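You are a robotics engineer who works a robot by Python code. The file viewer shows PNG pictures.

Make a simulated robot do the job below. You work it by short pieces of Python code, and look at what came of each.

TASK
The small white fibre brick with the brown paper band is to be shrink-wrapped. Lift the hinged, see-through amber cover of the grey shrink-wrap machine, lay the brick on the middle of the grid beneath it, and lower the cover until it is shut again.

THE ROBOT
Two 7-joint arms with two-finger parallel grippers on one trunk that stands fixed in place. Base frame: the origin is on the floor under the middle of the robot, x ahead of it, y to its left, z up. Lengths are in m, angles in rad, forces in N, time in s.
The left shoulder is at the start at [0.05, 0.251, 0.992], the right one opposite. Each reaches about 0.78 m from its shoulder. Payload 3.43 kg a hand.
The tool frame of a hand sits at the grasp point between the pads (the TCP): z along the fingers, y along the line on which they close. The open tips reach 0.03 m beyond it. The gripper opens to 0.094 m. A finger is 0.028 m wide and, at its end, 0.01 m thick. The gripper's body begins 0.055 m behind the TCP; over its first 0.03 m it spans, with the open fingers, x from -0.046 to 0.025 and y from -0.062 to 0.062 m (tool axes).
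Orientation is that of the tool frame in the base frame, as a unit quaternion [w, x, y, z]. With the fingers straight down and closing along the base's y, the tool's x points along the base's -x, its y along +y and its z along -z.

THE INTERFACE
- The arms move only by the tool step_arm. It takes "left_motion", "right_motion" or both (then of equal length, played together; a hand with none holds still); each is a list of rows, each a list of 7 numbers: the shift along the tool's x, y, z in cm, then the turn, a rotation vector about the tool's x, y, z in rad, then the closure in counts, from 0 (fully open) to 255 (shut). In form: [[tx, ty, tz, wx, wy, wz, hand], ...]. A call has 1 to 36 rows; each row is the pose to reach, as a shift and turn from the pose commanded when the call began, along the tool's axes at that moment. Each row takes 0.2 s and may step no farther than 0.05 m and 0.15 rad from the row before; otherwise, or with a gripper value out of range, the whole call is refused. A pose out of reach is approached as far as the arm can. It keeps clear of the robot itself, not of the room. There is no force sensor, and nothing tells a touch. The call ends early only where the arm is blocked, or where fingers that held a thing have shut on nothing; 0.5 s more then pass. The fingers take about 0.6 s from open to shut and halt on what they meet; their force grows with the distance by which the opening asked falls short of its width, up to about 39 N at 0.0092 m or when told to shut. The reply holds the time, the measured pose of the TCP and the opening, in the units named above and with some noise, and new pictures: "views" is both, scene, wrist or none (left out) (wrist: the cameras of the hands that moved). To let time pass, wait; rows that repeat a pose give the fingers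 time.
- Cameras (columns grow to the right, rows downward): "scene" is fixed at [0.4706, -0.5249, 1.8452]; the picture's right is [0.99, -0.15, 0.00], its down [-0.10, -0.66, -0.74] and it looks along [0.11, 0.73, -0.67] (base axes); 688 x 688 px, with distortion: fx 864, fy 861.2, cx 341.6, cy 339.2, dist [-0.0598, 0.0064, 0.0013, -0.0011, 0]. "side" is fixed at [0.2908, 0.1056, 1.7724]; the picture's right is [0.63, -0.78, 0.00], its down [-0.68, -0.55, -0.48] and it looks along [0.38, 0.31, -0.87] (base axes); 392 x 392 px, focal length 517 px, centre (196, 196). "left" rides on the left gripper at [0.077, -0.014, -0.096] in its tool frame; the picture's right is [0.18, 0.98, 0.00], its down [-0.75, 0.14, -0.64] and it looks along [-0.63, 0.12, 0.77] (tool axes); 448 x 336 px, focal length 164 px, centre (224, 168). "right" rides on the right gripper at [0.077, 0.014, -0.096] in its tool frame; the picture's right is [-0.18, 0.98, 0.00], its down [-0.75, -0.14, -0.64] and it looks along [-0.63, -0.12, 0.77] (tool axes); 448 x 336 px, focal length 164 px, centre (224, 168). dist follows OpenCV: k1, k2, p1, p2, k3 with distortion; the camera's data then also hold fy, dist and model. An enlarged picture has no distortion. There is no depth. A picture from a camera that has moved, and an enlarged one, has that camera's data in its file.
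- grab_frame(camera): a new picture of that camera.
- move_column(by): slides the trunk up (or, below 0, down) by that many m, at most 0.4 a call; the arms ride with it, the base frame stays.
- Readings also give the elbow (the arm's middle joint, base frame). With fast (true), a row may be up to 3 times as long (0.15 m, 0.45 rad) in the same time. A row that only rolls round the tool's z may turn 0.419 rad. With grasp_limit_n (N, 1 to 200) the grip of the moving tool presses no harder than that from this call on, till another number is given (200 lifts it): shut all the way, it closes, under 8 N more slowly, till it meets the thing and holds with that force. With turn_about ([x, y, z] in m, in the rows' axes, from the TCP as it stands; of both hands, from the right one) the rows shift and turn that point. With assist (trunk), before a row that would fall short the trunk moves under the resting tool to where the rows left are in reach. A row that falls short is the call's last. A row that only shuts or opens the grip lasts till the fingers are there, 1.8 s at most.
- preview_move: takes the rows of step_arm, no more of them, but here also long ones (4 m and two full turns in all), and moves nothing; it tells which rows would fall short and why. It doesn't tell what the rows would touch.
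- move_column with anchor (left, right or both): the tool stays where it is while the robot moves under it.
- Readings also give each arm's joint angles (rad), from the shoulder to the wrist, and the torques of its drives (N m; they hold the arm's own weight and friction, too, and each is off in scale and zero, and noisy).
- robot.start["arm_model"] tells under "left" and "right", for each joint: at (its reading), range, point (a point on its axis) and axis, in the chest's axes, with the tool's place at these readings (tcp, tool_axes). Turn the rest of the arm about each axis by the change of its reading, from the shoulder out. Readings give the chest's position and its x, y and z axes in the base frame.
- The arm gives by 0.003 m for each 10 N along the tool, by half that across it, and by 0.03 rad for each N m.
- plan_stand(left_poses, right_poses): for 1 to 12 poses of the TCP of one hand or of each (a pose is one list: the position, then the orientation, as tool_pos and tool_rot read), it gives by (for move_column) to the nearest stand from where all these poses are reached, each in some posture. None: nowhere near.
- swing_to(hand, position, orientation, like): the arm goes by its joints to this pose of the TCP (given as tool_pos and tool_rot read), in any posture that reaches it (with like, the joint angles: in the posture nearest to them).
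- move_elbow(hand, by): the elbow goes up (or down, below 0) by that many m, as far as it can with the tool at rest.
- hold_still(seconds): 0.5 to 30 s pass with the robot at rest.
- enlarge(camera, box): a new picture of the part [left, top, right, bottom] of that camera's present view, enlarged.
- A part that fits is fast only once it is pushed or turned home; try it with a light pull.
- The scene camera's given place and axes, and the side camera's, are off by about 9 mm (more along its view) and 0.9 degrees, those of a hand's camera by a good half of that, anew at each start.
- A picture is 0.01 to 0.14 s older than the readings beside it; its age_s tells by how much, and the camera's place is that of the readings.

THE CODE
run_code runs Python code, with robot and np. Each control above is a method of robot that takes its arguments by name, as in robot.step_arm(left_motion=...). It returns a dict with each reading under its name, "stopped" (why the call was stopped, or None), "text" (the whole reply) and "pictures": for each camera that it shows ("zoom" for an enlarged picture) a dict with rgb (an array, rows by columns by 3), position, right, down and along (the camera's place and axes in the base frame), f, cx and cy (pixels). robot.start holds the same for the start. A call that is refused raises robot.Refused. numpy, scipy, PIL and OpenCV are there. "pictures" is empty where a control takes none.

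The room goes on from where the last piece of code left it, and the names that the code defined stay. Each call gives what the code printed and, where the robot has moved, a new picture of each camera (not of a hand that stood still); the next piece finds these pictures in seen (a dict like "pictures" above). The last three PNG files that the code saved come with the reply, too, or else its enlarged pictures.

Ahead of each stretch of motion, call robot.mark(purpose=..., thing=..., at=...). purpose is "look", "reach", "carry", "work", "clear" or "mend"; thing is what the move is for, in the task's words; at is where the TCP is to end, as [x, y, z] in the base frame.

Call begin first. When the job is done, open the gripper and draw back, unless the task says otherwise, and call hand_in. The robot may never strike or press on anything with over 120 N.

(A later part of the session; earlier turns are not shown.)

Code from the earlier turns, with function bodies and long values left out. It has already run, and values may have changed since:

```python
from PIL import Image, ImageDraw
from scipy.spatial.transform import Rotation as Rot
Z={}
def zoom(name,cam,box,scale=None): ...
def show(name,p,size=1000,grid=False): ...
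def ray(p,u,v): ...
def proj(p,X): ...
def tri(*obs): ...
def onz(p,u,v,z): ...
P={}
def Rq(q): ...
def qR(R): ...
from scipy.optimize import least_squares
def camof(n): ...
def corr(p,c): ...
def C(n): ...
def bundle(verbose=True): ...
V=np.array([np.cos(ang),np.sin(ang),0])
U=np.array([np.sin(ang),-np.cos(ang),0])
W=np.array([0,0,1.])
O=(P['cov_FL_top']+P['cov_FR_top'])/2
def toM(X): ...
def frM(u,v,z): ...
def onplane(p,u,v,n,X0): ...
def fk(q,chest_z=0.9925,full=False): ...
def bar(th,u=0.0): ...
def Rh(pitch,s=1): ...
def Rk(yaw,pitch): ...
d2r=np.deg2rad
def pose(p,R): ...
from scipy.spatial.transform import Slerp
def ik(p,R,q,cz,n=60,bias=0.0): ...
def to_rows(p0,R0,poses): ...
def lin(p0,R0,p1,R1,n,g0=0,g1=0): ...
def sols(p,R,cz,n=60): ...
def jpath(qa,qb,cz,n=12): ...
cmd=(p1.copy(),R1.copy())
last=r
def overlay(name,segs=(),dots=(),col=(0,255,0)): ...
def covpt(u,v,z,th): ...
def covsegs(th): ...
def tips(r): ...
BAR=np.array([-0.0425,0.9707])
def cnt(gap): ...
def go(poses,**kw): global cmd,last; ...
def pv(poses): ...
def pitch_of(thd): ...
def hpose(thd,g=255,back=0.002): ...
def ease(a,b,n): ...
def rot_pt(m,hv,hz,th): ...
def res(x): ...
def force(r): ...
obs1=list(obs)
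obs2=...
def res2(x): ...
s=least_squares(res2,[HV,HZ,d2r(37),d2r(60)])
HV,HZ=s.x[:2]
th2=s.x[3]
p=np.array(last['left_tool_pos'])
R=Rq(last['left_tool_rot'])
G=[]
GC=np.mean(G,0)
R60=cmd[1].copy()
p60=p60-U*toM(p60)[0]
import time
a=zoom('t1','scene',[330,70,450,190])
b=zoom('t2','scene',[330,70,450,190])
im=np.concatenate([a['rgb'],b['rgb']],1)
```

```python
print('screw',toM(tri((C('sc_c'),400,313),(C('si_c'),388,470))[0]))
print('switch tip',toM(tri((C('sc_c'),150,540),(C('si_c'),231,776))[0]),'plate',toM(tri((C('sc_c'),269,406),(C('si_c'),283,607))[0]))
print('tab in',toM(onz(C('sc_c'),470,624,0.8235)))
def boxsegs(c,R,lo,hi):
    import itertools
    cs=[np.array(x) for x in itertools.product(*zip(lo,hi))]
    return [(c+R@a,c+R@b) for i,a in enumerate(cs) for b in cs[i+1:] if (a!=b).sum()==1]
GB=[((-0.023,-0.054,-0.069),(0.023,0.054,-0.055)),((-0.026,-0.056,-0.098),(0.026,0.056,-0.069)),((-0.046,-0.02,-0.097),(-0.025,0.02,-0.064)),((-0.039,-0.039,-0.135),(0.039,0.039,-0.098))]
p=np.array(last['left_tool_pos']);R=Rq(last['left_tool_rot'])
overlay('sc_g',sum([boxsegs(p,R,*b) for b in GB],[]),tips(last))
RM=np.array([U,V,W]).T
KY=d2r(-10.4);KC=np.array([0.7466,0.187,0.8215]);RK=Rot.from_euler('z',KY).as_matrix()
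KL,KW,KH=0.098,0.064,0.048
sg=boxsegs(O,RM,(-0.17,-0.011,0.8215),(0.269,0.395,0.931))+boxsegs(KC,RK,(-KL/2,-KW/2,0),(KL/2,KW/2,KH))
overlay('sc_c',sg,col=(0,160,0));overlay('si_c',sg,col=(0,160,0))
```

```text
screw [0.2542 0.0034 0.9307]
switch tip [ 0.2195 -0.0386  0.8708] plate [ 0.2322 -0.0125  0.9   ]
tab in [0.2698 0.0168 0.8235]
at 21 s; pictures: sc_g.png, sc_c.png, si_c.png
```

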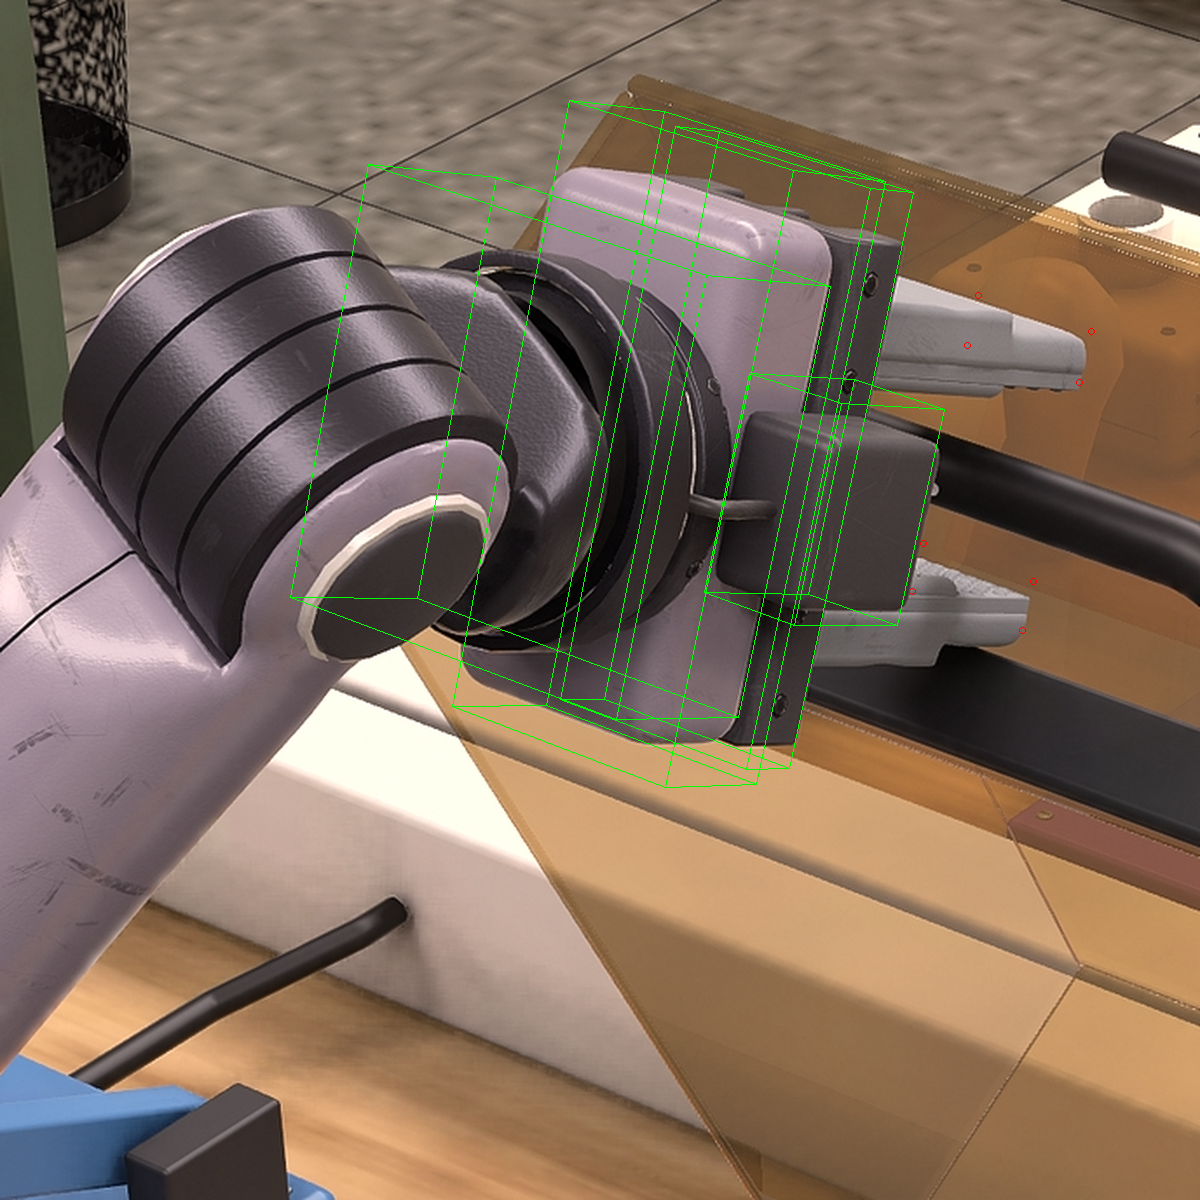

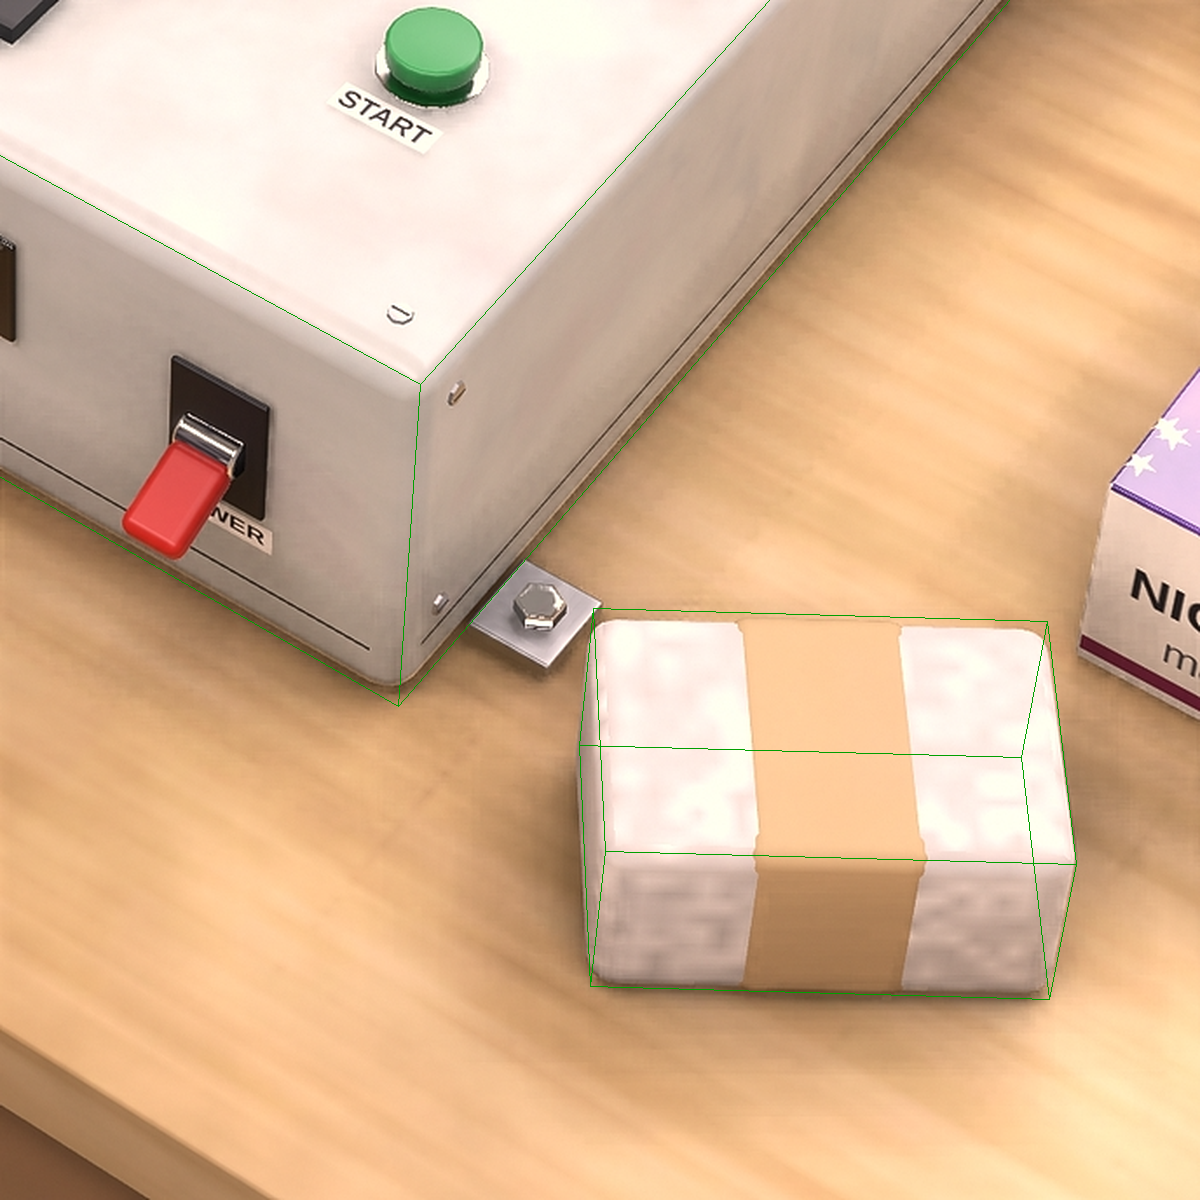

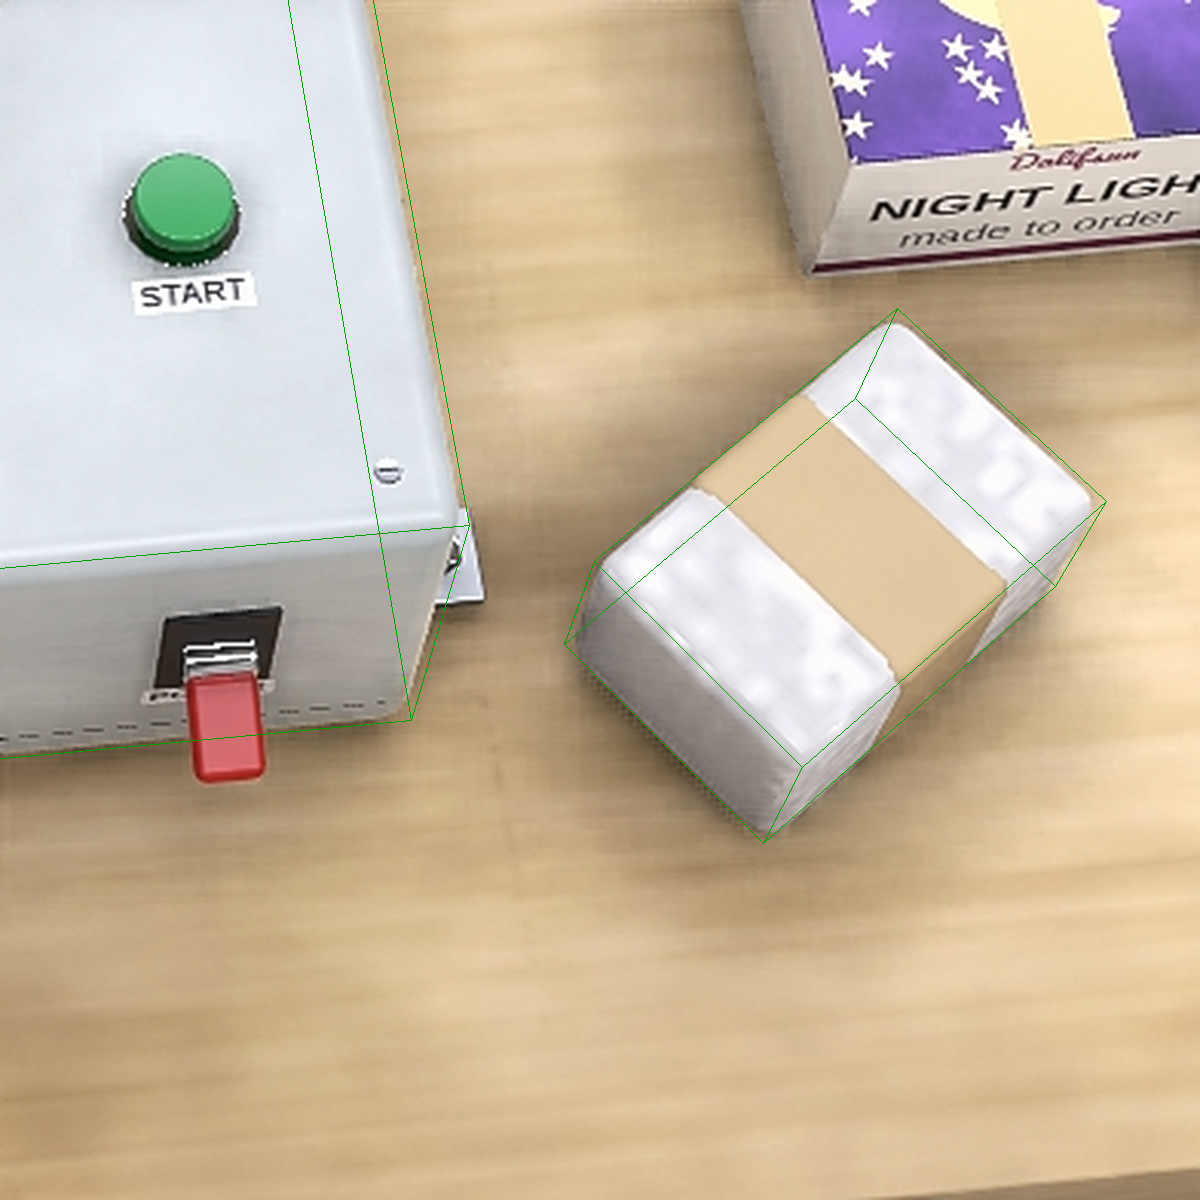

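```python
KC=np.array([0.7466,0.1865,0.8215]);KL,KW,KH=0.097,0.063,0.048
def boxpts(lo,hi,st=0.004):
    ax=[np.linspace(a,b,max(2,int((b-a)/st)+1)) for a,b in zip(lo,hi)]
    g=np.array(np.meshgrid(*ax,indexing='ij')).reshape(3,-1).T
    m=np.any(np.isclose(g,lo)|np.isclose(g,hi),1); return g[m]
def cyl(r,z0,z1):
    return np.array([[r*np.cos(a),r*np.sin(a),z] for a in np.linspace(0,2*np.pi,50) for z in np.linspace(z0,z1,14)])
BODY=np.concatenate([boxpts((-0.026,-0.051,-0.098),(0.026,0.051,-0.055)),boxpts((-0.046,-0.017,-0.097),(-0.025,0.017,-0.064)),cyl(0.038,-0.15,-0.098),cyl(0.05,-0.235,-0.15),boxpts((0.04,-0.035,-0.135),(0.11,0.01,-0.085),0.008)])
def fingers(gap):
    g=gap/2; f=np.concatenate([boxpts((-0.014,g,0.013),(0.014,g+0.01,0.03),0.003),boxpts((-0.014,g-0.002,-0.03),(0.014,g+0.013,0.013),0.003),boxpts((-0.016,g,-0.056),(0.016,g+0.018,-0.03),0.003)])
    return np.concatenate([f,f*[1,-1,1]])
def sdbox(X,c,R,lo,hi):
    L=(X-c)@R; lo=np.array(lo);hi=np.array(hi); d=np.abs(L-(lo+hi)/2)-(hi-lo)/2
    return (np.linalg.norm(np.maximum(d,0),axis=1)+np.minimum(d.max(1),0)).min()
MACH=(O,RM,(-0.17,-0.011,0.8215),(0.269,0.395,0.931)); SW=(O,RM,(0.208,-0.042,0.865),(0.232,-0.011,0.9))
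BR=(KC,RK,(-KL/2,-KW/2,0),(KL/2,KW/2,KH))
for pi in (40,45,48,52):
  for yaw in (-10.4,-3,2,6):
    R=Rk(d2r(yaw),d2r(pi));p=KC+RK@[-0.002,0,0.043]
    B=BODY@R.T+p;F=fingers(0.094)@R.T+p
    w=p-0.19*R[:,2]
    print(pi,yaw,'mach %.4f fing-mach %.4f switch %.3f brick-fing %.4f brick-body %.4f'%(sdbox(B,*MACH),sdbox(F,*MACH),sdbox(B,*SW),sdbox(F,*BR),sdbox(B,*BR)),'reach %.4f wz %.3f'%(np.hypot(w[0]-0.049,w[1]-0.2515),w[2]))
```

```text
40 -10.4 mach -0.0065 fing-mach 0.0150 switch 0.030 brick-fing 0.0135 brick-body 0.0162 reach 0.5538 wz 0.987
40 -3 mach 0.0018 fing-mach 0.0127 switch 0.031 brick-fing 0.0094 brick-body 0.0136 reach 0.5532 wz 0.987
40 2 mach 0.0086 fing-mach 0.0119 switch 0.034 brick-fing 0.0063 brick-body 0.0125 reach 0.5546 wz 0.987
40 6 mach 0.0138 fing-mach 0.0117 switch 0.036 brick-fing 0.0037 brick-body 0.0118 reach 0.5566 wz 0.987
45 -10.4 mach -0.0055 fing-mach 0.0169 switch 0.036 brick-fing 0.0135 brick-body 0.0189 reach 0.5649 wz 0.999
45 -3 mach 0.0018 fing-mach 0.0143 switch 0.037 brick-fing 0.0099 brick-body 0.0171 reach 0.5644 wz 0.999
45 2 mach 0.0086 fing-mach 0.0134 switch 0.039 brick-fing 0.0070 brick-body 0.0164 reach 0.5656 wz 0.999
45 6 mach 0.0138 fing-mach 0.0131 switch 0.041 brick-fing 0.0046 brick-body 0.0160 reach 0.5675 wz 0.999
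48 -10.4 mach -0.0032 fing-mach 0.0181 switch 0.040 brick-fing 0.0135 brick-body 0.0208 reach 0.5721 wz 1.006
48 -3 mach 0.0019 fing-mach 0.0155 switch 0.041 brick-fing 0.0101 brick-body 0.0195 reach 0.5716 wz 1.006
48 2 mach 0.0086 fing-mach 0.0145 switch 0.042 brick-fing 0.0073 brick-body 0.0190 reach 0.5728 wz 1.006
48 6 mach 0.0138 fing-mach 0.0141 switch 0.044 brick-fing 0.0049 brick-body 0.0187 reach 0.5745 wz 1.006
52 -10.4 mach 0.0002 fing-mach 0.0200 switch 0.046 brick-fing 0.0135 brick-body 0.0237 reach 0.5822 wz 1.014
52 -3 mach 0.0018 fing-mach 0.0172 switch 0.046 brick-fing 0.0103 brick-body 0.0228 reach 0.5818 wz 1.014
52 2 mach 0.0087 fing-mach 0.0160 switch 0.048 brick-fing 0.0077 brick-body 0.0225 reach 0.5828 wz 1.014
52 6 mach 0.0138 fing-mach 0.0155 switch 0.049 brick-fing 0.0053 brick-body 0.0224 reach 0.5844 wz 1.014
at 21 s; pictures: none, as the robot has not moved
```

```python
from scipy.special import comb
def bez(cp,n=200):
    cp=np.array(cp);k=len(cp)-1;t=np.linspace(0,1,n)[:,None]
    return sum(comb(k,i)*t**i*(1-t)**(k-i)*cp[i] for i in range(k+1))
def path(cp,Ra,Rb,n,g0,g1,rs=(0,1),gs=(0,1)):
    X=bez(cp);s=np.concatenate([[0],np.cumsum(np.linalg.norm(np.diff(X,axis=0),axis=1))]);s/=s[-1]
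    sl=Slerp([0,1],Rot.from_matrix([Ra,Rb]));out=[]
    for i,e in enumerate(ease(0,1,n)):
        t=(i+1)/n
        a=np.clip((t-rs[0])/(rs[1]-rs[0]),0,1);a=0.6*a+0.4*(3*a*a-2*a**3)
        b=np.clip((t-gs[0])/(gs[1]-gs[0]),0,1)
        out.append((np.array([np.interp(e,s,X[:,j]) for j in range(3)]),sl(min(a,1)).as_matrix(),g0+(g1-g0)*b))
    return out
def COV(th): return (frM(0,HV,HZ),RM@Rot.from_euler('x',-th).as_matrix(),(-0.16,-0.005-HV,0.931-HZ),(0.16,0.342-HV,1.057-HZ))
def HND(th): return (frM(0,HV,HZ),RM@Rot.from_euler('x',-th).as_matrix(),(-0.077,BAR[0]-0.007-HV,BAR[1]-0.007-HZ),(0.077,BAR[0]+0.007-HV,BAR[1]+0.007-HZ))
ROLL=(O,RM,(0.18,0.27,0.93),(0.26,0.35,1.135))
def check(ps,start=None,th=None,extra=None):
    prev=start or cmd; th=th2 if th is None else th
    for p,R,g in ps:
        X=np.concatenate([BODY,fingers(0.094*(1-g/255) if extra is None else 0.063)]+([extra] if extra is not None else []))@R.T+p
        print(toM(p),'step %.3f %.3f'%(np.linalg.norm(p-prev[0]),Rot.from_matrix(R@prev[1].T).magnitude()),'g %d'%g,'cov %.3f bar %.3f mach %.3f brick %.3f roll %.2f'%(sdbox(X,*COV(th)),sdbox(X,*HND(th)),sdbox(X,*MACH),sdbox(X,*BR),sdbox(X,*ROLL)))
        prev=(p,R)
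RG=Rk(d2r(2),d2r(42))
for lat in (0,-0.001,-0.002,-0.003):
    p=KC+RK@[-0.003,lat,0.041]
    print(lat,sdbox(BODY@RG.T+p,*MACH),sdbox(fingers(0.094)@RG.T+p,*MACH),sdbox(fingers(0.094)@RG.T+p,*BR))
pG=KC+RK@[-0.003,-0.001,0.041]
DZ=0.125
pPre=pG+np.array([-0.008,0,0.055])
ps=path([cmd[0],cmd[0]-0.16*cmd[1][:,2],pPre+[-0.05,0.02,DZ+0.12],pPre+[0,0,DZ]],cmd[1],RG,20,cnt(0.04),0,rs=(0.15,1),gs=(0.3,0.8))
check(ps)
pv(ps+[(pG+[0,0,DZ],RG,0)])
```

```text
0 0.008408751110576195 0.011630858852079429 0.006172088991860264
-0.001 0.009385850453809052 0.01219870259713246 0.005178018732183552
-0.002 0.01036314702409166 0.012766546342185603 0.004186773633508851
-0.003 0.011338386760725386 0.013334390087238746 0.003200979369762668
[0.0006 0.1597 1.3087] step 0.012 0.000 g 146 cov 0.012 bar 0.007 mach 0.338 brick 0.508 roll 0.23
[0.0036 0.1439 1.3132] step 0.017 0.000 g 146 cov 0.024 bar 0.012 mach 0.343 brick 0.507 roll 0.24
[0.0111 0.1246 1.3159] step 0.021 0.000 g 146 cov 0.036 bar 0.022 mach 0.346 brick 0.503 roll 0.25
[0.0243 0.1039 1.3148] step 0.025 0.081 g 146 cov 0.050 bar 0.034 mach 0.344 brick 0.495 roll 0.25
[0.0428 0.0841 1.3092] step 0.028 0.097 g 146 cov 0.063 bar 0.049 mach 0.338 brick 0.482 roll 0.25
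[0.0654 0.0662 1.2994] step 0.030 0.110 g 146 cov 0.075 bar 0.062 mach 0.327 brick 0.460 roll 0.25
[0.0907 0.0507 1.2862] step 0.032 0.121 g 131 cov 0.086 bar 0.077 mach 0.311 brick 0.433 roll 0.25
[0.1177 0.0374 1.2703] step 0.034 0.130 g 117 cov 0.094 bar 0.103 mach 0.293 brick 0.404 roll 0.24
[0.1457 0.0261 1.2523] step 0.035 0.137 g 102 cov 0.100 bar 0.135 mach 0.273 brick 0.375 roll 0.24
[0.1739 0.0167 1.2326] step 0.036 0.142 g 87 cov 0.113 bar 0.170 mach 0.252 brick 0.345 roll 0.24
[0.2018 0.0089 1.2118] step 0.036 0.145 g 73 cov 0.135 bar 0.170 mach 0.230 brick 0.316 roll 0.23
[0.2289 0.0028 1.1902] step 0.035 0.146 g 58 cov 0.154 bar 0.172 mach 0.209 brick 0.288 roll 0.23
[ 0.2545 -0.0018  1.1682] step 0.034 0.145 g 43 cov 0.156 bar 0.181 mach 0.188 brick 0.262 roll 0.23
[ 0.2783 -0.005   1.1463] step 0.033 0.142 g 29 cov 0.153 bar 0.197 mach 0.168 brick 0.237 roll 0.23
[ 0.2997 -0.0069  1.1248] step 0.030 0.137 g 14 cov 0.158 bar 0.218 mach 0.149 brick 0.215 roll 0.23
[ 0.3183 -0.0076  1.1041] step 0.028 0.130 g 0 cov 0.171 bar 0.239 mach 0.131 brick 0.195 roll 0.23
[ 0.3336 -0.0073  1.0849] step 0.025 0.121 g 0 cov 0.187 bar 0.257 mach 0.119 brick 0.179 roll 0.23
[ 0.3455 -0.0062  1.0677] step 0.021 0.110 g 0 cov 0.203 bar 0.275 mach 0.109 brick 0.164 roll 0.23
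[ 0.3538 -0.0046  1.0533] step 0.017 0.097 g 0 cov 0.215 bar 0.290 mach 0.103 brick 0.152 roll 0.23
[ 0.3588 -0.0029  1.0425] step 0.012 0.081 g 0 cov 0.224 bar 0.302 mach 0.099 brick 0.143 roll 0.23
every row is in reach
at 21 s; pictures: scene, side
```

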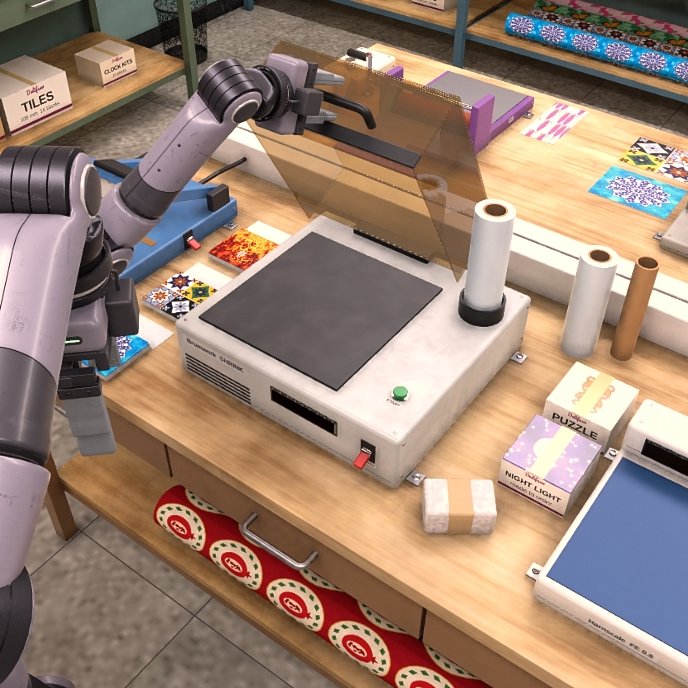

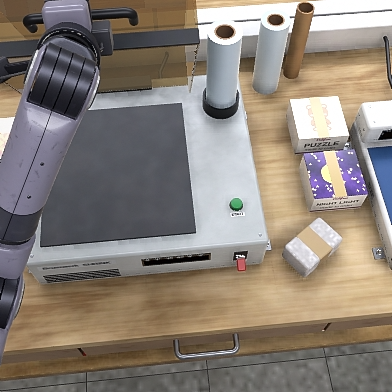

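```python
pG=KC+RK@[-0.003,0.0005,0.041]
pPre=pG+np.array([-0.008,0,0.055])
ps=path([cmd[0],cmd[0]-0.16*cmd[1][:,2],pPre+[-0.05,0.02,DZ+0.12],pPre+[0,0,DZ]],cmd[1],RG,20,cnt(0.04),0,rs=(0.15,1),gs=(0.3,0.8))
robot.mark(purpose="reach",thing="small white fibre brick with the brown paper band",at=[float(x) for x in pG])
r=go(ps)
print(toM(r['left_elbow']))
if r['stopped'] is None and r['left_elbow'][2]-DZ>0.91:
    r=robot.move_column(by=-DZ);last=r;print(r['text'])
    cmd=(cmd[0]-[0,0,DZ],cmd[1]);print(np.array(r['left_tool_pos'])-cmd[0])
    show('l4',zoom('l4','left',[80,0,380,225]),1200)
    show('sc_4',zoom('sc_4','scene',[310,340,540,570]),1100)
    sg=boxsegs(*MACH)+boxsegs(*BR)
    overlay('l4',boxsegs(*BR),tips(r),col=(0,160,0));overlay('sc_4',sg,tips(r),col=(0,160,0))
```

```text
stopped None | M [ 0.3585 -0.0024  1.0427] err(mm,M) [ 0.6 -0.8  0.2] rot err [-0.002  0.003 -0.001] gap 0.0937
q [1.319, 0.244, -1.051, 0.866, 0.616, -1.028, -2.501] tau [16.83, 0.01, 4.6, 2.57, -0.54, 0.81, -0.01] chest [-0.0011, 0.0007, 1.1928] elbow [0.3374, 0.3075, 1.1292]
[-0.0086 -0.1985  1.1292]
clock: 27.4
left_tool_pos: [0.7356, 0.1864, 0.9165]
left_tool_rot: [-0.005, 0.912, 0.016, 0.409]
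left_finger_gap: 0.0937
left_joint angles: [1.321, 0.244, -1.051, 0.859, 0.618, -1.026, -2.501]
left_joint torques: [16.88, -0.42, 4.4, 2.72, -0.6, 0.87, 0.05]
left_elbow: [0.3333, 0.3071, 1.0062]
right_tool_pos: [0.3406, 0.0107, 1.2057]
right_tool_rot: [0.0, -0.001, 1.0, 0.0]
right_finger_gap: 0.0938
right_joint angles: [2.269, 0.017, -1.337, 1.168, -0.963, 2.011, -1.768]
right_joint torques: [9.29, 3.11, 3.41, -0.67, -0.03, -0.17, 0.04]
right_elbow: [0.2732, -0.236, 1.2626]
trunk travel left (down, up): [-0.283, 0.149]
chest position: [0.0005, -0.0002, 1.068]
chest axes: [[1.0, 0.0, 0.0], [0.0, 1.0, 0.0], [0.0, 0.0, 1.0]]
[-0.0001 -0.0011 -0.001 ]
at 27 s; pictures: scene, right, left, side, l4.png, sc_4.png
```

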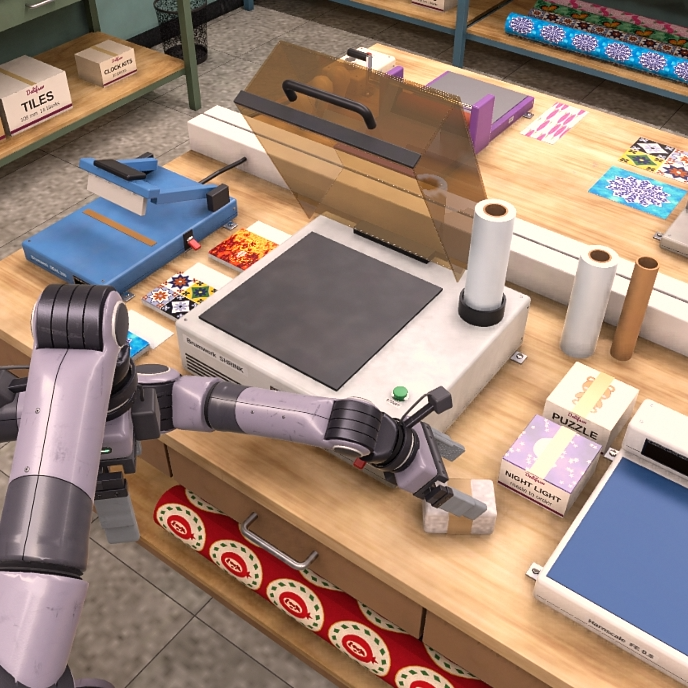

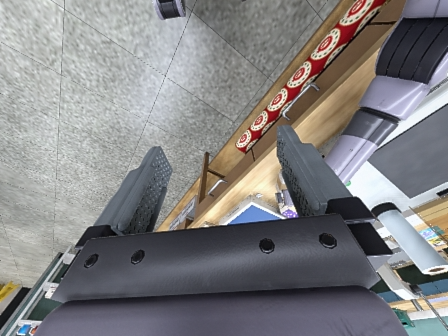

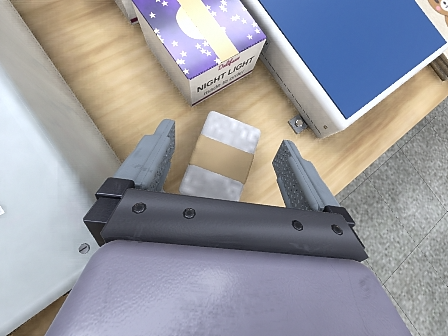

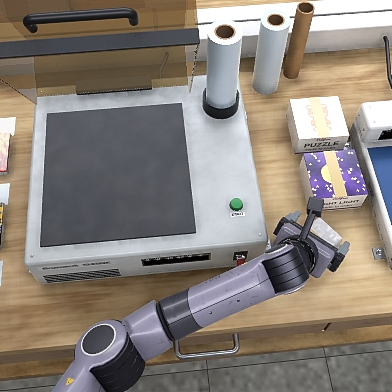

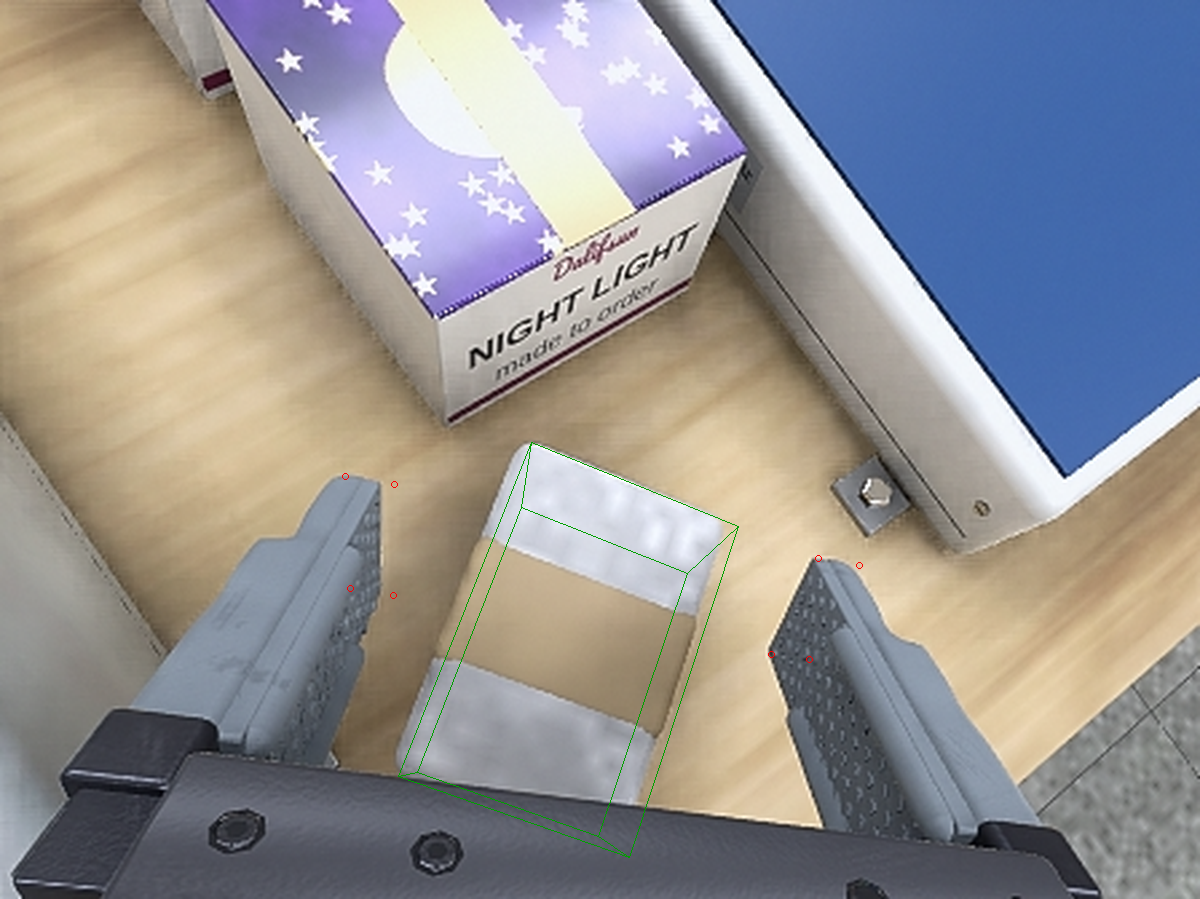

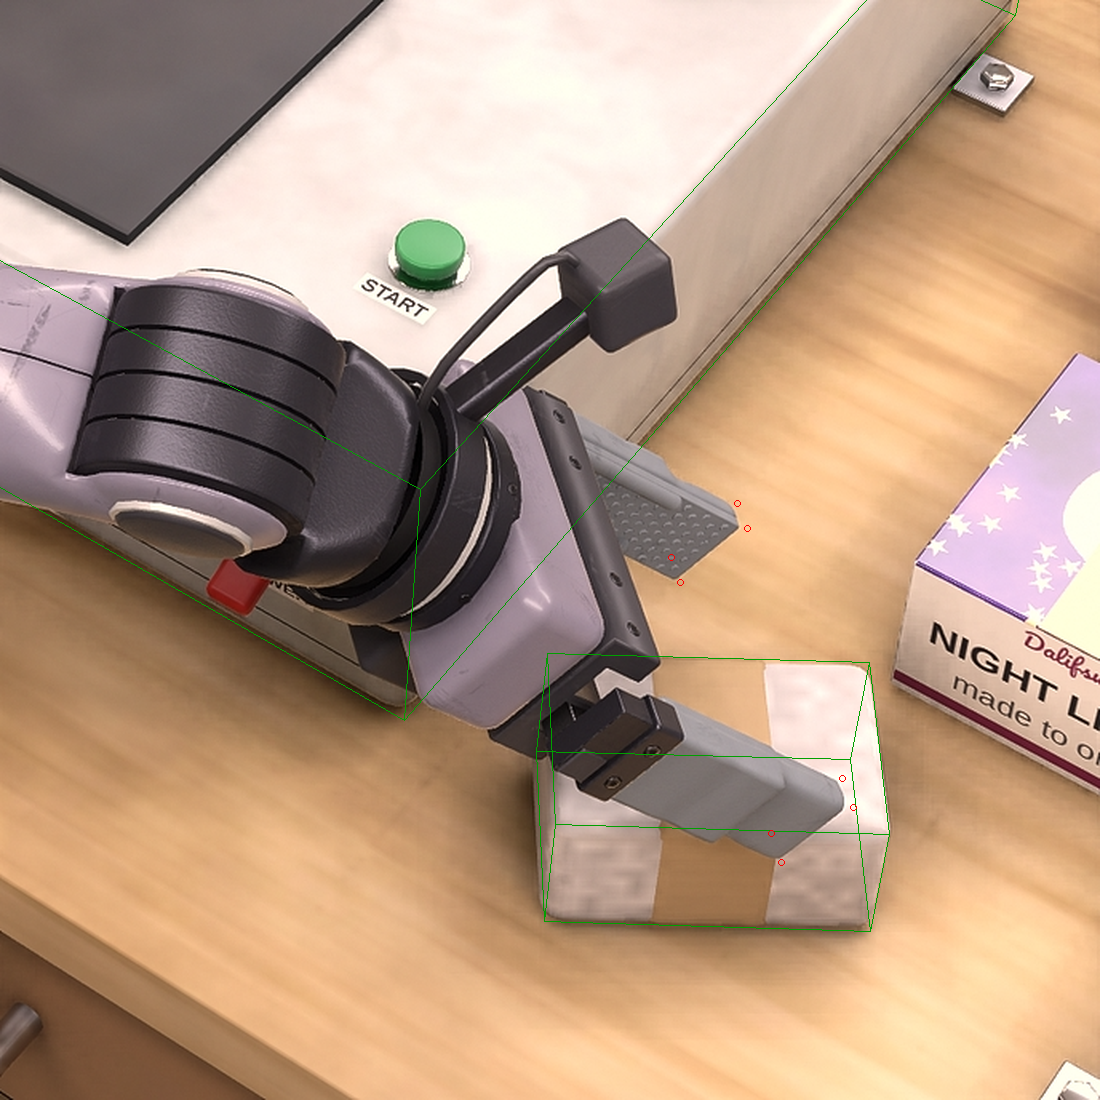

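```python
pG=pG+np.array([0.002,0.0005,0])
ps=path([cmd[0],pG+[0,0,0.04],pG+[0,0,0.02],pG],cmd[1],RG,5,0,0)
check(ps);pv(ps)
r=go(ps+[(pG,RG,255)],grasp_limit_n=22)
show('l5',zoom('l5','left',[80,20,380,245]),1100)
show('sc_5',zoom('sc_5','scene',[340,390,530,580]),1000)
```

```text
[0.3604 0.0011 0.9107] step 0.008 0.000 g 0 cov 0.267 bar 0.358 mach 0.010 brick 0.016 roll 0.22
[0.3631 0.0041 0.8982] step 0.013 0.000 g 0 cov 0.271 bar 0.364 mach 0.008 brick 0.010 roll 0.22
[0.3643 0.0055 0.8834] step 0.015 0.000 g 0 cov 0.277 bar 0.373 mach 0.008 brick 0.007 roll 0.23
[0.3646 0.0058 0.8703] step 0.013 0.000 g 0 cov 0.282 bar 0.381 mach 0.007 brick 0.006 roll 0.23
[0.3646 0.0058 0.8625] step 0.008 0.000 g 0 cov 0.285 bar 0.386 mach 0.007 brick 0.006 roll 0.23
every row is in reach
stopped None | M [0.3633 0.0058 0.8618] err(mm,M) [-1.3  0.  -0.7] rot err [-0.003  0.003 -0.004] gap 0.0557
q [1.264, 0.185, -1.066, 0.709, 0.59, -0.881, -2.513] tau [15.3, -0.04, 3.63, 3.23, -0.22, 0.46, 0.05] chest [0.0003, -0.0002, 1.068] elbow [0.3337, 0.2901, 0.9888]
at 31 s; pictures: scene, left, side, l5.png, sc_5.png
```

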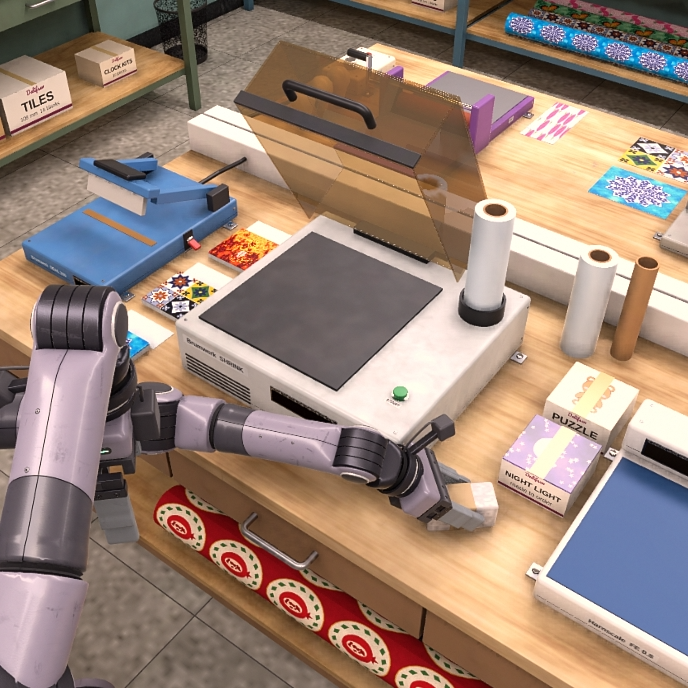

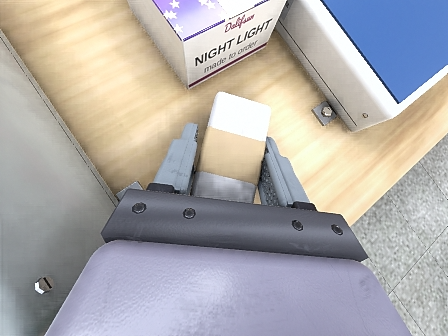

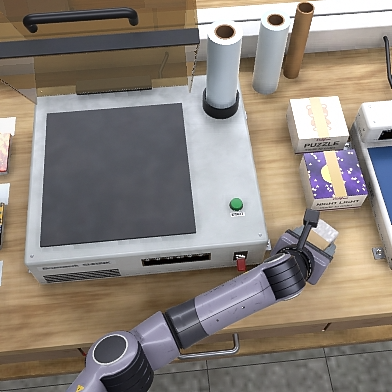

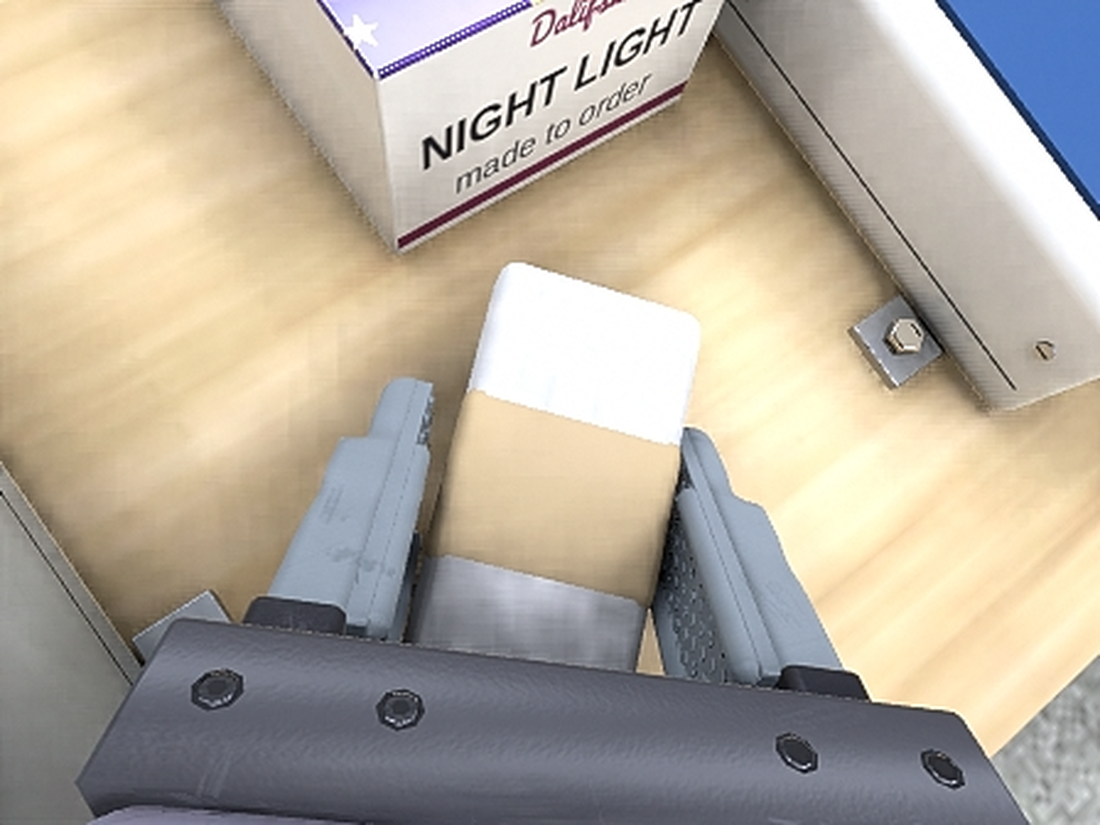

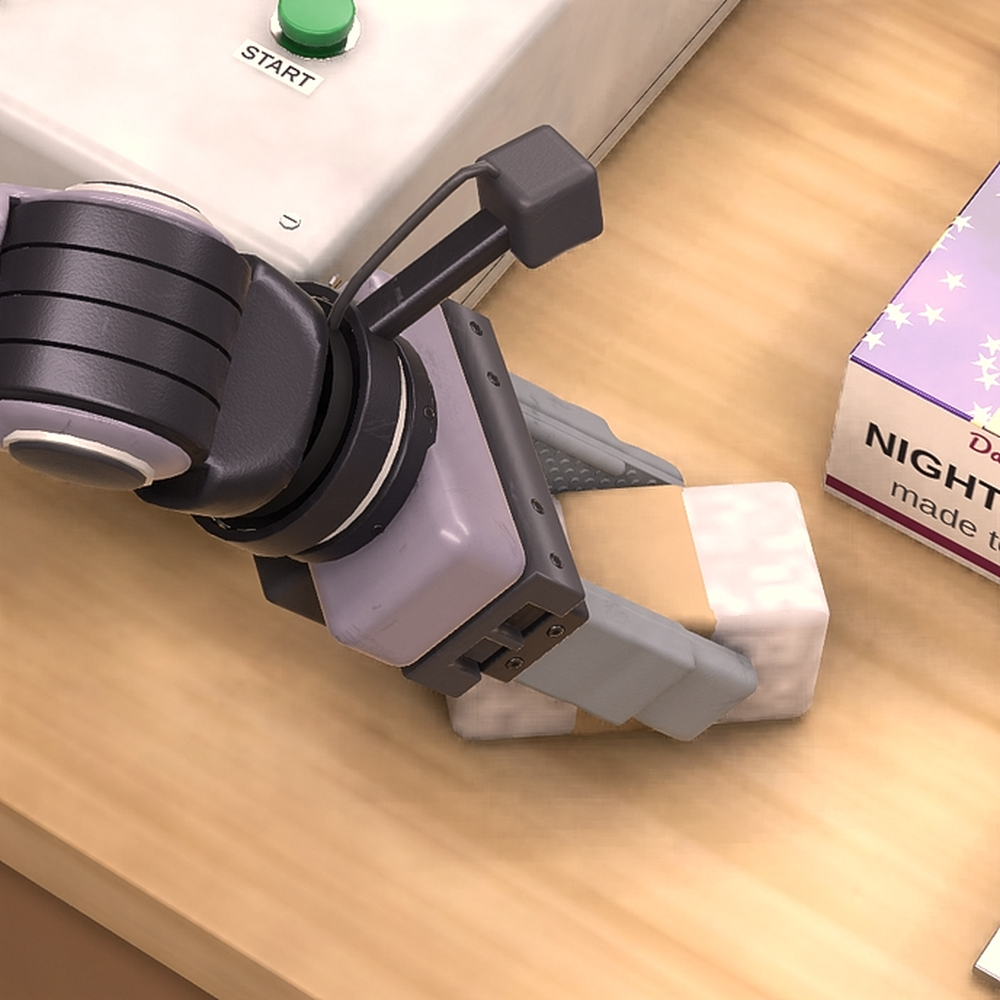

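```python
kb={}
for k,l in {'farR':[('sc_5',683,487),('l5',470,389)],'nearR':[('sc_5',716,622),('l5',679,446)],'cornerL':[('sc_5',793,481),('l5',505,259)],'cornerR':[('sc_5',829,612),('l5',704,316)]}.items():
    X,e=tri(*[(C(a),u,v) for a,u,v in l]);kb[k]=X;print(k,X,e)
print('width',np.linalg.norm(kb['farR']-kb['nearR']))
print('bottom edge',onz(C('sc_5'),452,741,0.8215),onz(C('sc_5'),812,716,0.8215))
z=kb['farR'][2]
print([onz(C('l5'),u,v,z) for u,v in((470,389),(679,446),(428,556),(645,606))])
show('si_5',zoom('si_5','side',[240,180,370,310]),1000)
```

```text
farR [0.7688 0.2096 0.8658] [0.0009113391171318127, 0.0009113391171316017]
nearR [0.7657 0.1638 0.8664] [0.0008636893833033978, 0.000863689383303281]
cornerL [0.799  0.2072 0.8663] [0.0008891180289443801, 0.0008891180289446485]
cornerR [0.7961 0.1621 0.8673] [0.000792768742863645, 0.0007927687428636409]
width 0.04598524416121121
bottom edge [0.6967 0.1672 0.8215] [0.796  0.1607 0.8215]
[array([0.7698, 0.2097, 0.8658]), array([0.7668, 0.1635, 0.8658]), array([0.7339, 0.2119, 0.8658]), array([0.7315, 0.1664, 0.8658])]
at 31 s; pictures: si_5.png
```

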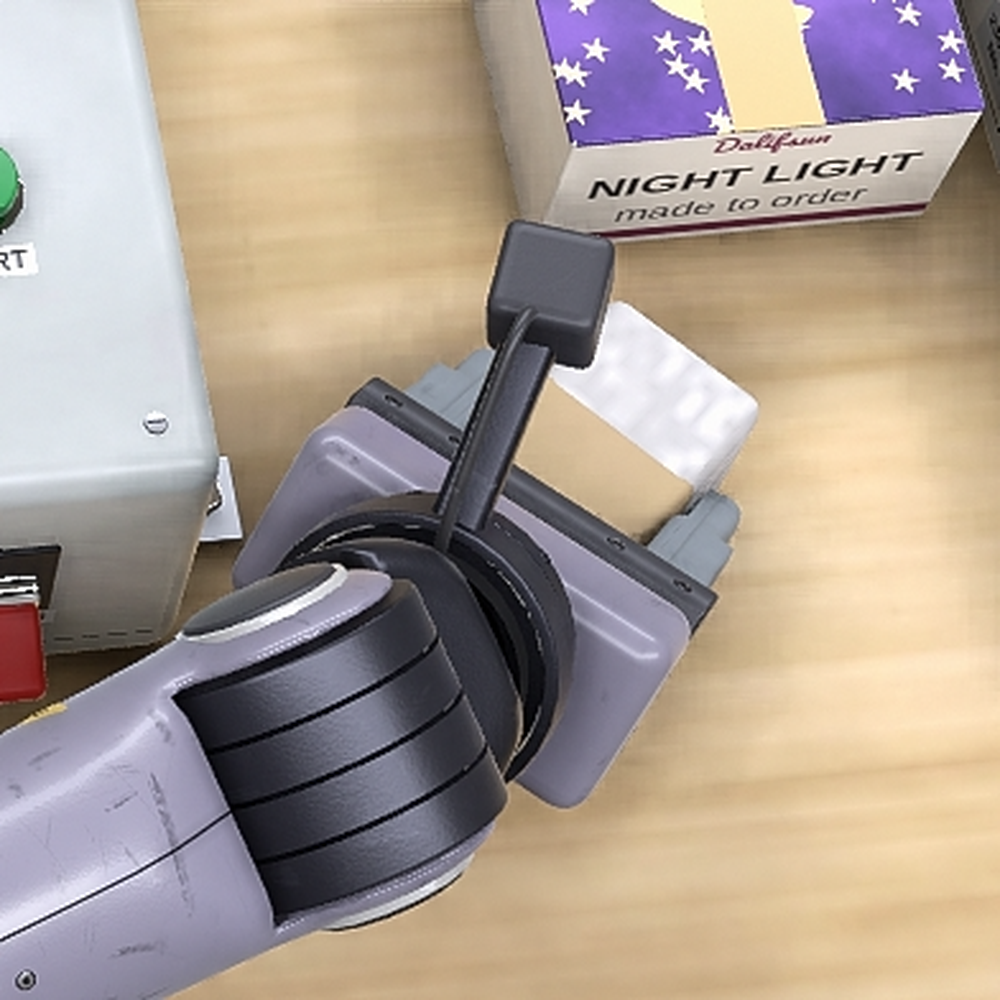

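```python
pT=np.array(last['left_tool_pos']);RT=Rq(last['left_tool_rot'])
kc=np.array([0.7495,0.187,0.8215]);Rk2=Rot.from_euler('z',d2r(-3.7)).as_matrix()
k_in=RT.T@(kc-pT);Rk_in=RT.T@Rk2
KP=boxpts((-KL/2,-KW/2,0),(KL/2,KW/2,KH))@Rk_in.T+k_in
RP=Rk(d2r(49),d2r(42));pP=GC-RP@k_in;print(toM(pP))
pH=pP+[0,0,0.02]
ps=path([cmd[0],cmd[0]+[0,-0.005,0.16],cmd[0]+[-0.01,0,0.19],frM(0.18,0.03,1.06),pH+[0,0,0.06]-0.02*V,pH],cmd[1],RP,20,255,255,rs=(0.25,0.92))
check(ps,extra=KP)
t=robot.preview_move(left_motion=to_rows(*cmd,ps+[(pP,RP,255)]))['text'];print(t)
```

```text
[-0.0021  0.1636  0.9741]
[0.3649 0.0055 0.8747] step 0.012 0.000 g 255 cov 0.281 bar 0.378 mach 0.008 brick -0.013 roll 0.24
[0.365  0.0051 0.8917] step 0.017 0.000 g 255 cov 0.274 bar 0.368 mach 0.008 brick -0.018 roll 0.24
[0.3647 0.0047 0.9129] step 0.021 0.000 g 255 cov 0.266 bar 0.356 mach 0.015 brick 0.003 roll 0.24
[0.3629 0.0043 0.9379] step 0.025 0.000 g 255 cov 0.255 bar 0.343 mach 0.030 brick 0.028 roll 0.23
[0.3574 0.0045 0.9655] step 0.028 0.000 g 255 cov 0.241 bar 0.326 mach 0.036 brick 0.055 roll 0.23
[0.3443 0.0064 0.9933] step 0.031 0.042 g 255 cov 0.222 bar 0.304 mach 0.032 brick 0.083 roll 0.22
[0.321  0.0115 1.0158] step 0.033 0.051 g 255 cov 0.198 bar 0.276 mach 0.045 brick 0.106 roll 0.21
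[0.2908 0.0196 1.0305] step 0.035 0.059 g 255 cov 0.172 bar 0.247 mach 0.059 brick 0.120 roll 0.19
[0.2577 0.0298 1.0392] step 0.036 0.065 g 255 cov 0.144 bar 0.217 mach 0.068 brick 0.131 roll 0.18
[0.2238 0.0416 1.0441] step 0.036 0.069 g 255 cov 0.119 bar 0.189 mach 0.073 brick 0.146 roll 0.17
[0.19   0.0545 1.0464] step 0.036 0.072 g 255 cov 0.102 bar 0.163 mach 0.075 brick 0.166 roll 0.15
[0.1571 0.0682 1.0467] step 0.036 0.073 g 255 cov 0.092 bar 0.141 mach 0.075 brick 0.190 roll 0.14
[0.1255 0.0824 1.0453] step 0.035 0.073 g 255 cov 0.083 bar 0.127 mach 0.074 brick 0.214 roll 0.14
[0.096  0.0969 1.0424] step 0.033 0.071 g 255 cov 0.073 bar 0.121 mach 0.071 brick 0.237 roll 0.14
[0.0689 0.1112 1.0381] step 0.031 0.067 g 255 cov 0.065 bar 0.116 mach 0.067 brick 0.258 roll 0.13
[0.0451 0.1251 1.0324] step 0.028 0.062 g 255 cov 0.058 bar 0.112 mach 0.061 brick 0.277 roll 0.14
[0.025  0.1381 1.025 ] step 0.025 0.055 g 255 cov 0.051 bar 0.111 mach 0.053 brick 0.293 roll 0.14
[0.0097 0.1495 1.0157] step 0.021 0.046 g 255 cov 0.046 bar 0.113 mach 0.044 brick 0.305 roll 0.15
[0.0005 0.1585 1.0048] step 0.017 0.016 g 255 cov 0.043 bar 0.120 mach 0.033 brick 0.312 roll 0.16
[-0.0021  0.1636  0.9941] step 0.012 0.000 g 255 cov 0.044 bar 0.128 mach 0.023 brick 0.311 roll 0.16
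every row is in reach
at 31 s; pictures: scene, side
```

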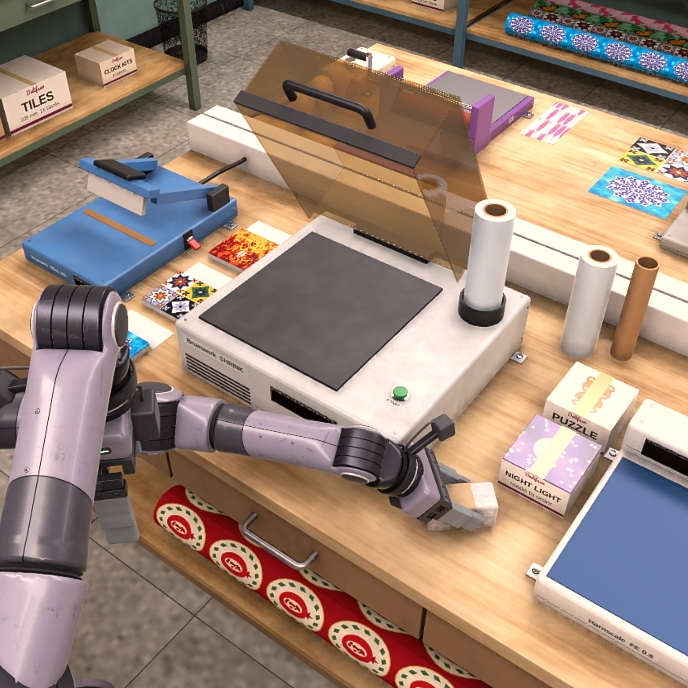

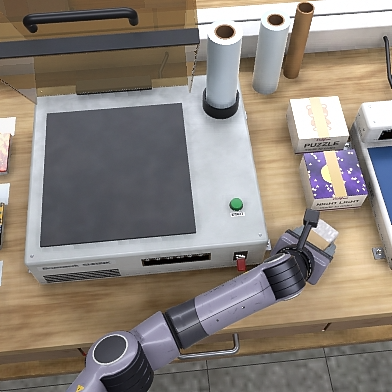

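```python
robot.mark(purpose="carry",thing="small white fibre brick with the brown paper band",at=[float(x) for x in pP])
r=go(ps,grasp_limit_n=12)
show('l6',zoom('l6','left',[60,0,400,255]),1100)
show('sc_6',zoom('sc_6','scene',[230,210,410,390]),1000)
p=np.array(r['left_tool_pos']);R=Rq(r['left_tool_rot'])
sg=boxsegs(p+R@k_in,R@Rk_in,(-KL/2,-0.026,0),(KL/2,0.026,KH))
overlay('l6',sg,G,col=(0,160,0));overlay('sc_6',sg,tips(r),col=(0,160,0))
```

```text
stopped None | M [-0.0006  0.1617  0.9949] err(mm,M) [ 1.5 -1.9  0.8] rot err [-0.004 -0.     0.   ] gap 0.0556
q [1.285, 0.939, -0.888, 1.239, 0.55, -1.45, -2.194] tau [13.4, 3.0, 6.06, 2.01, -0.75, 0.56, 0.06] chest [0.0006, -0.0001, 1.068] elbow [0.2353, 0.4834, 1.0274]
at 37 s; pictures: scene, left, side, l6.png, sc_6.png
```

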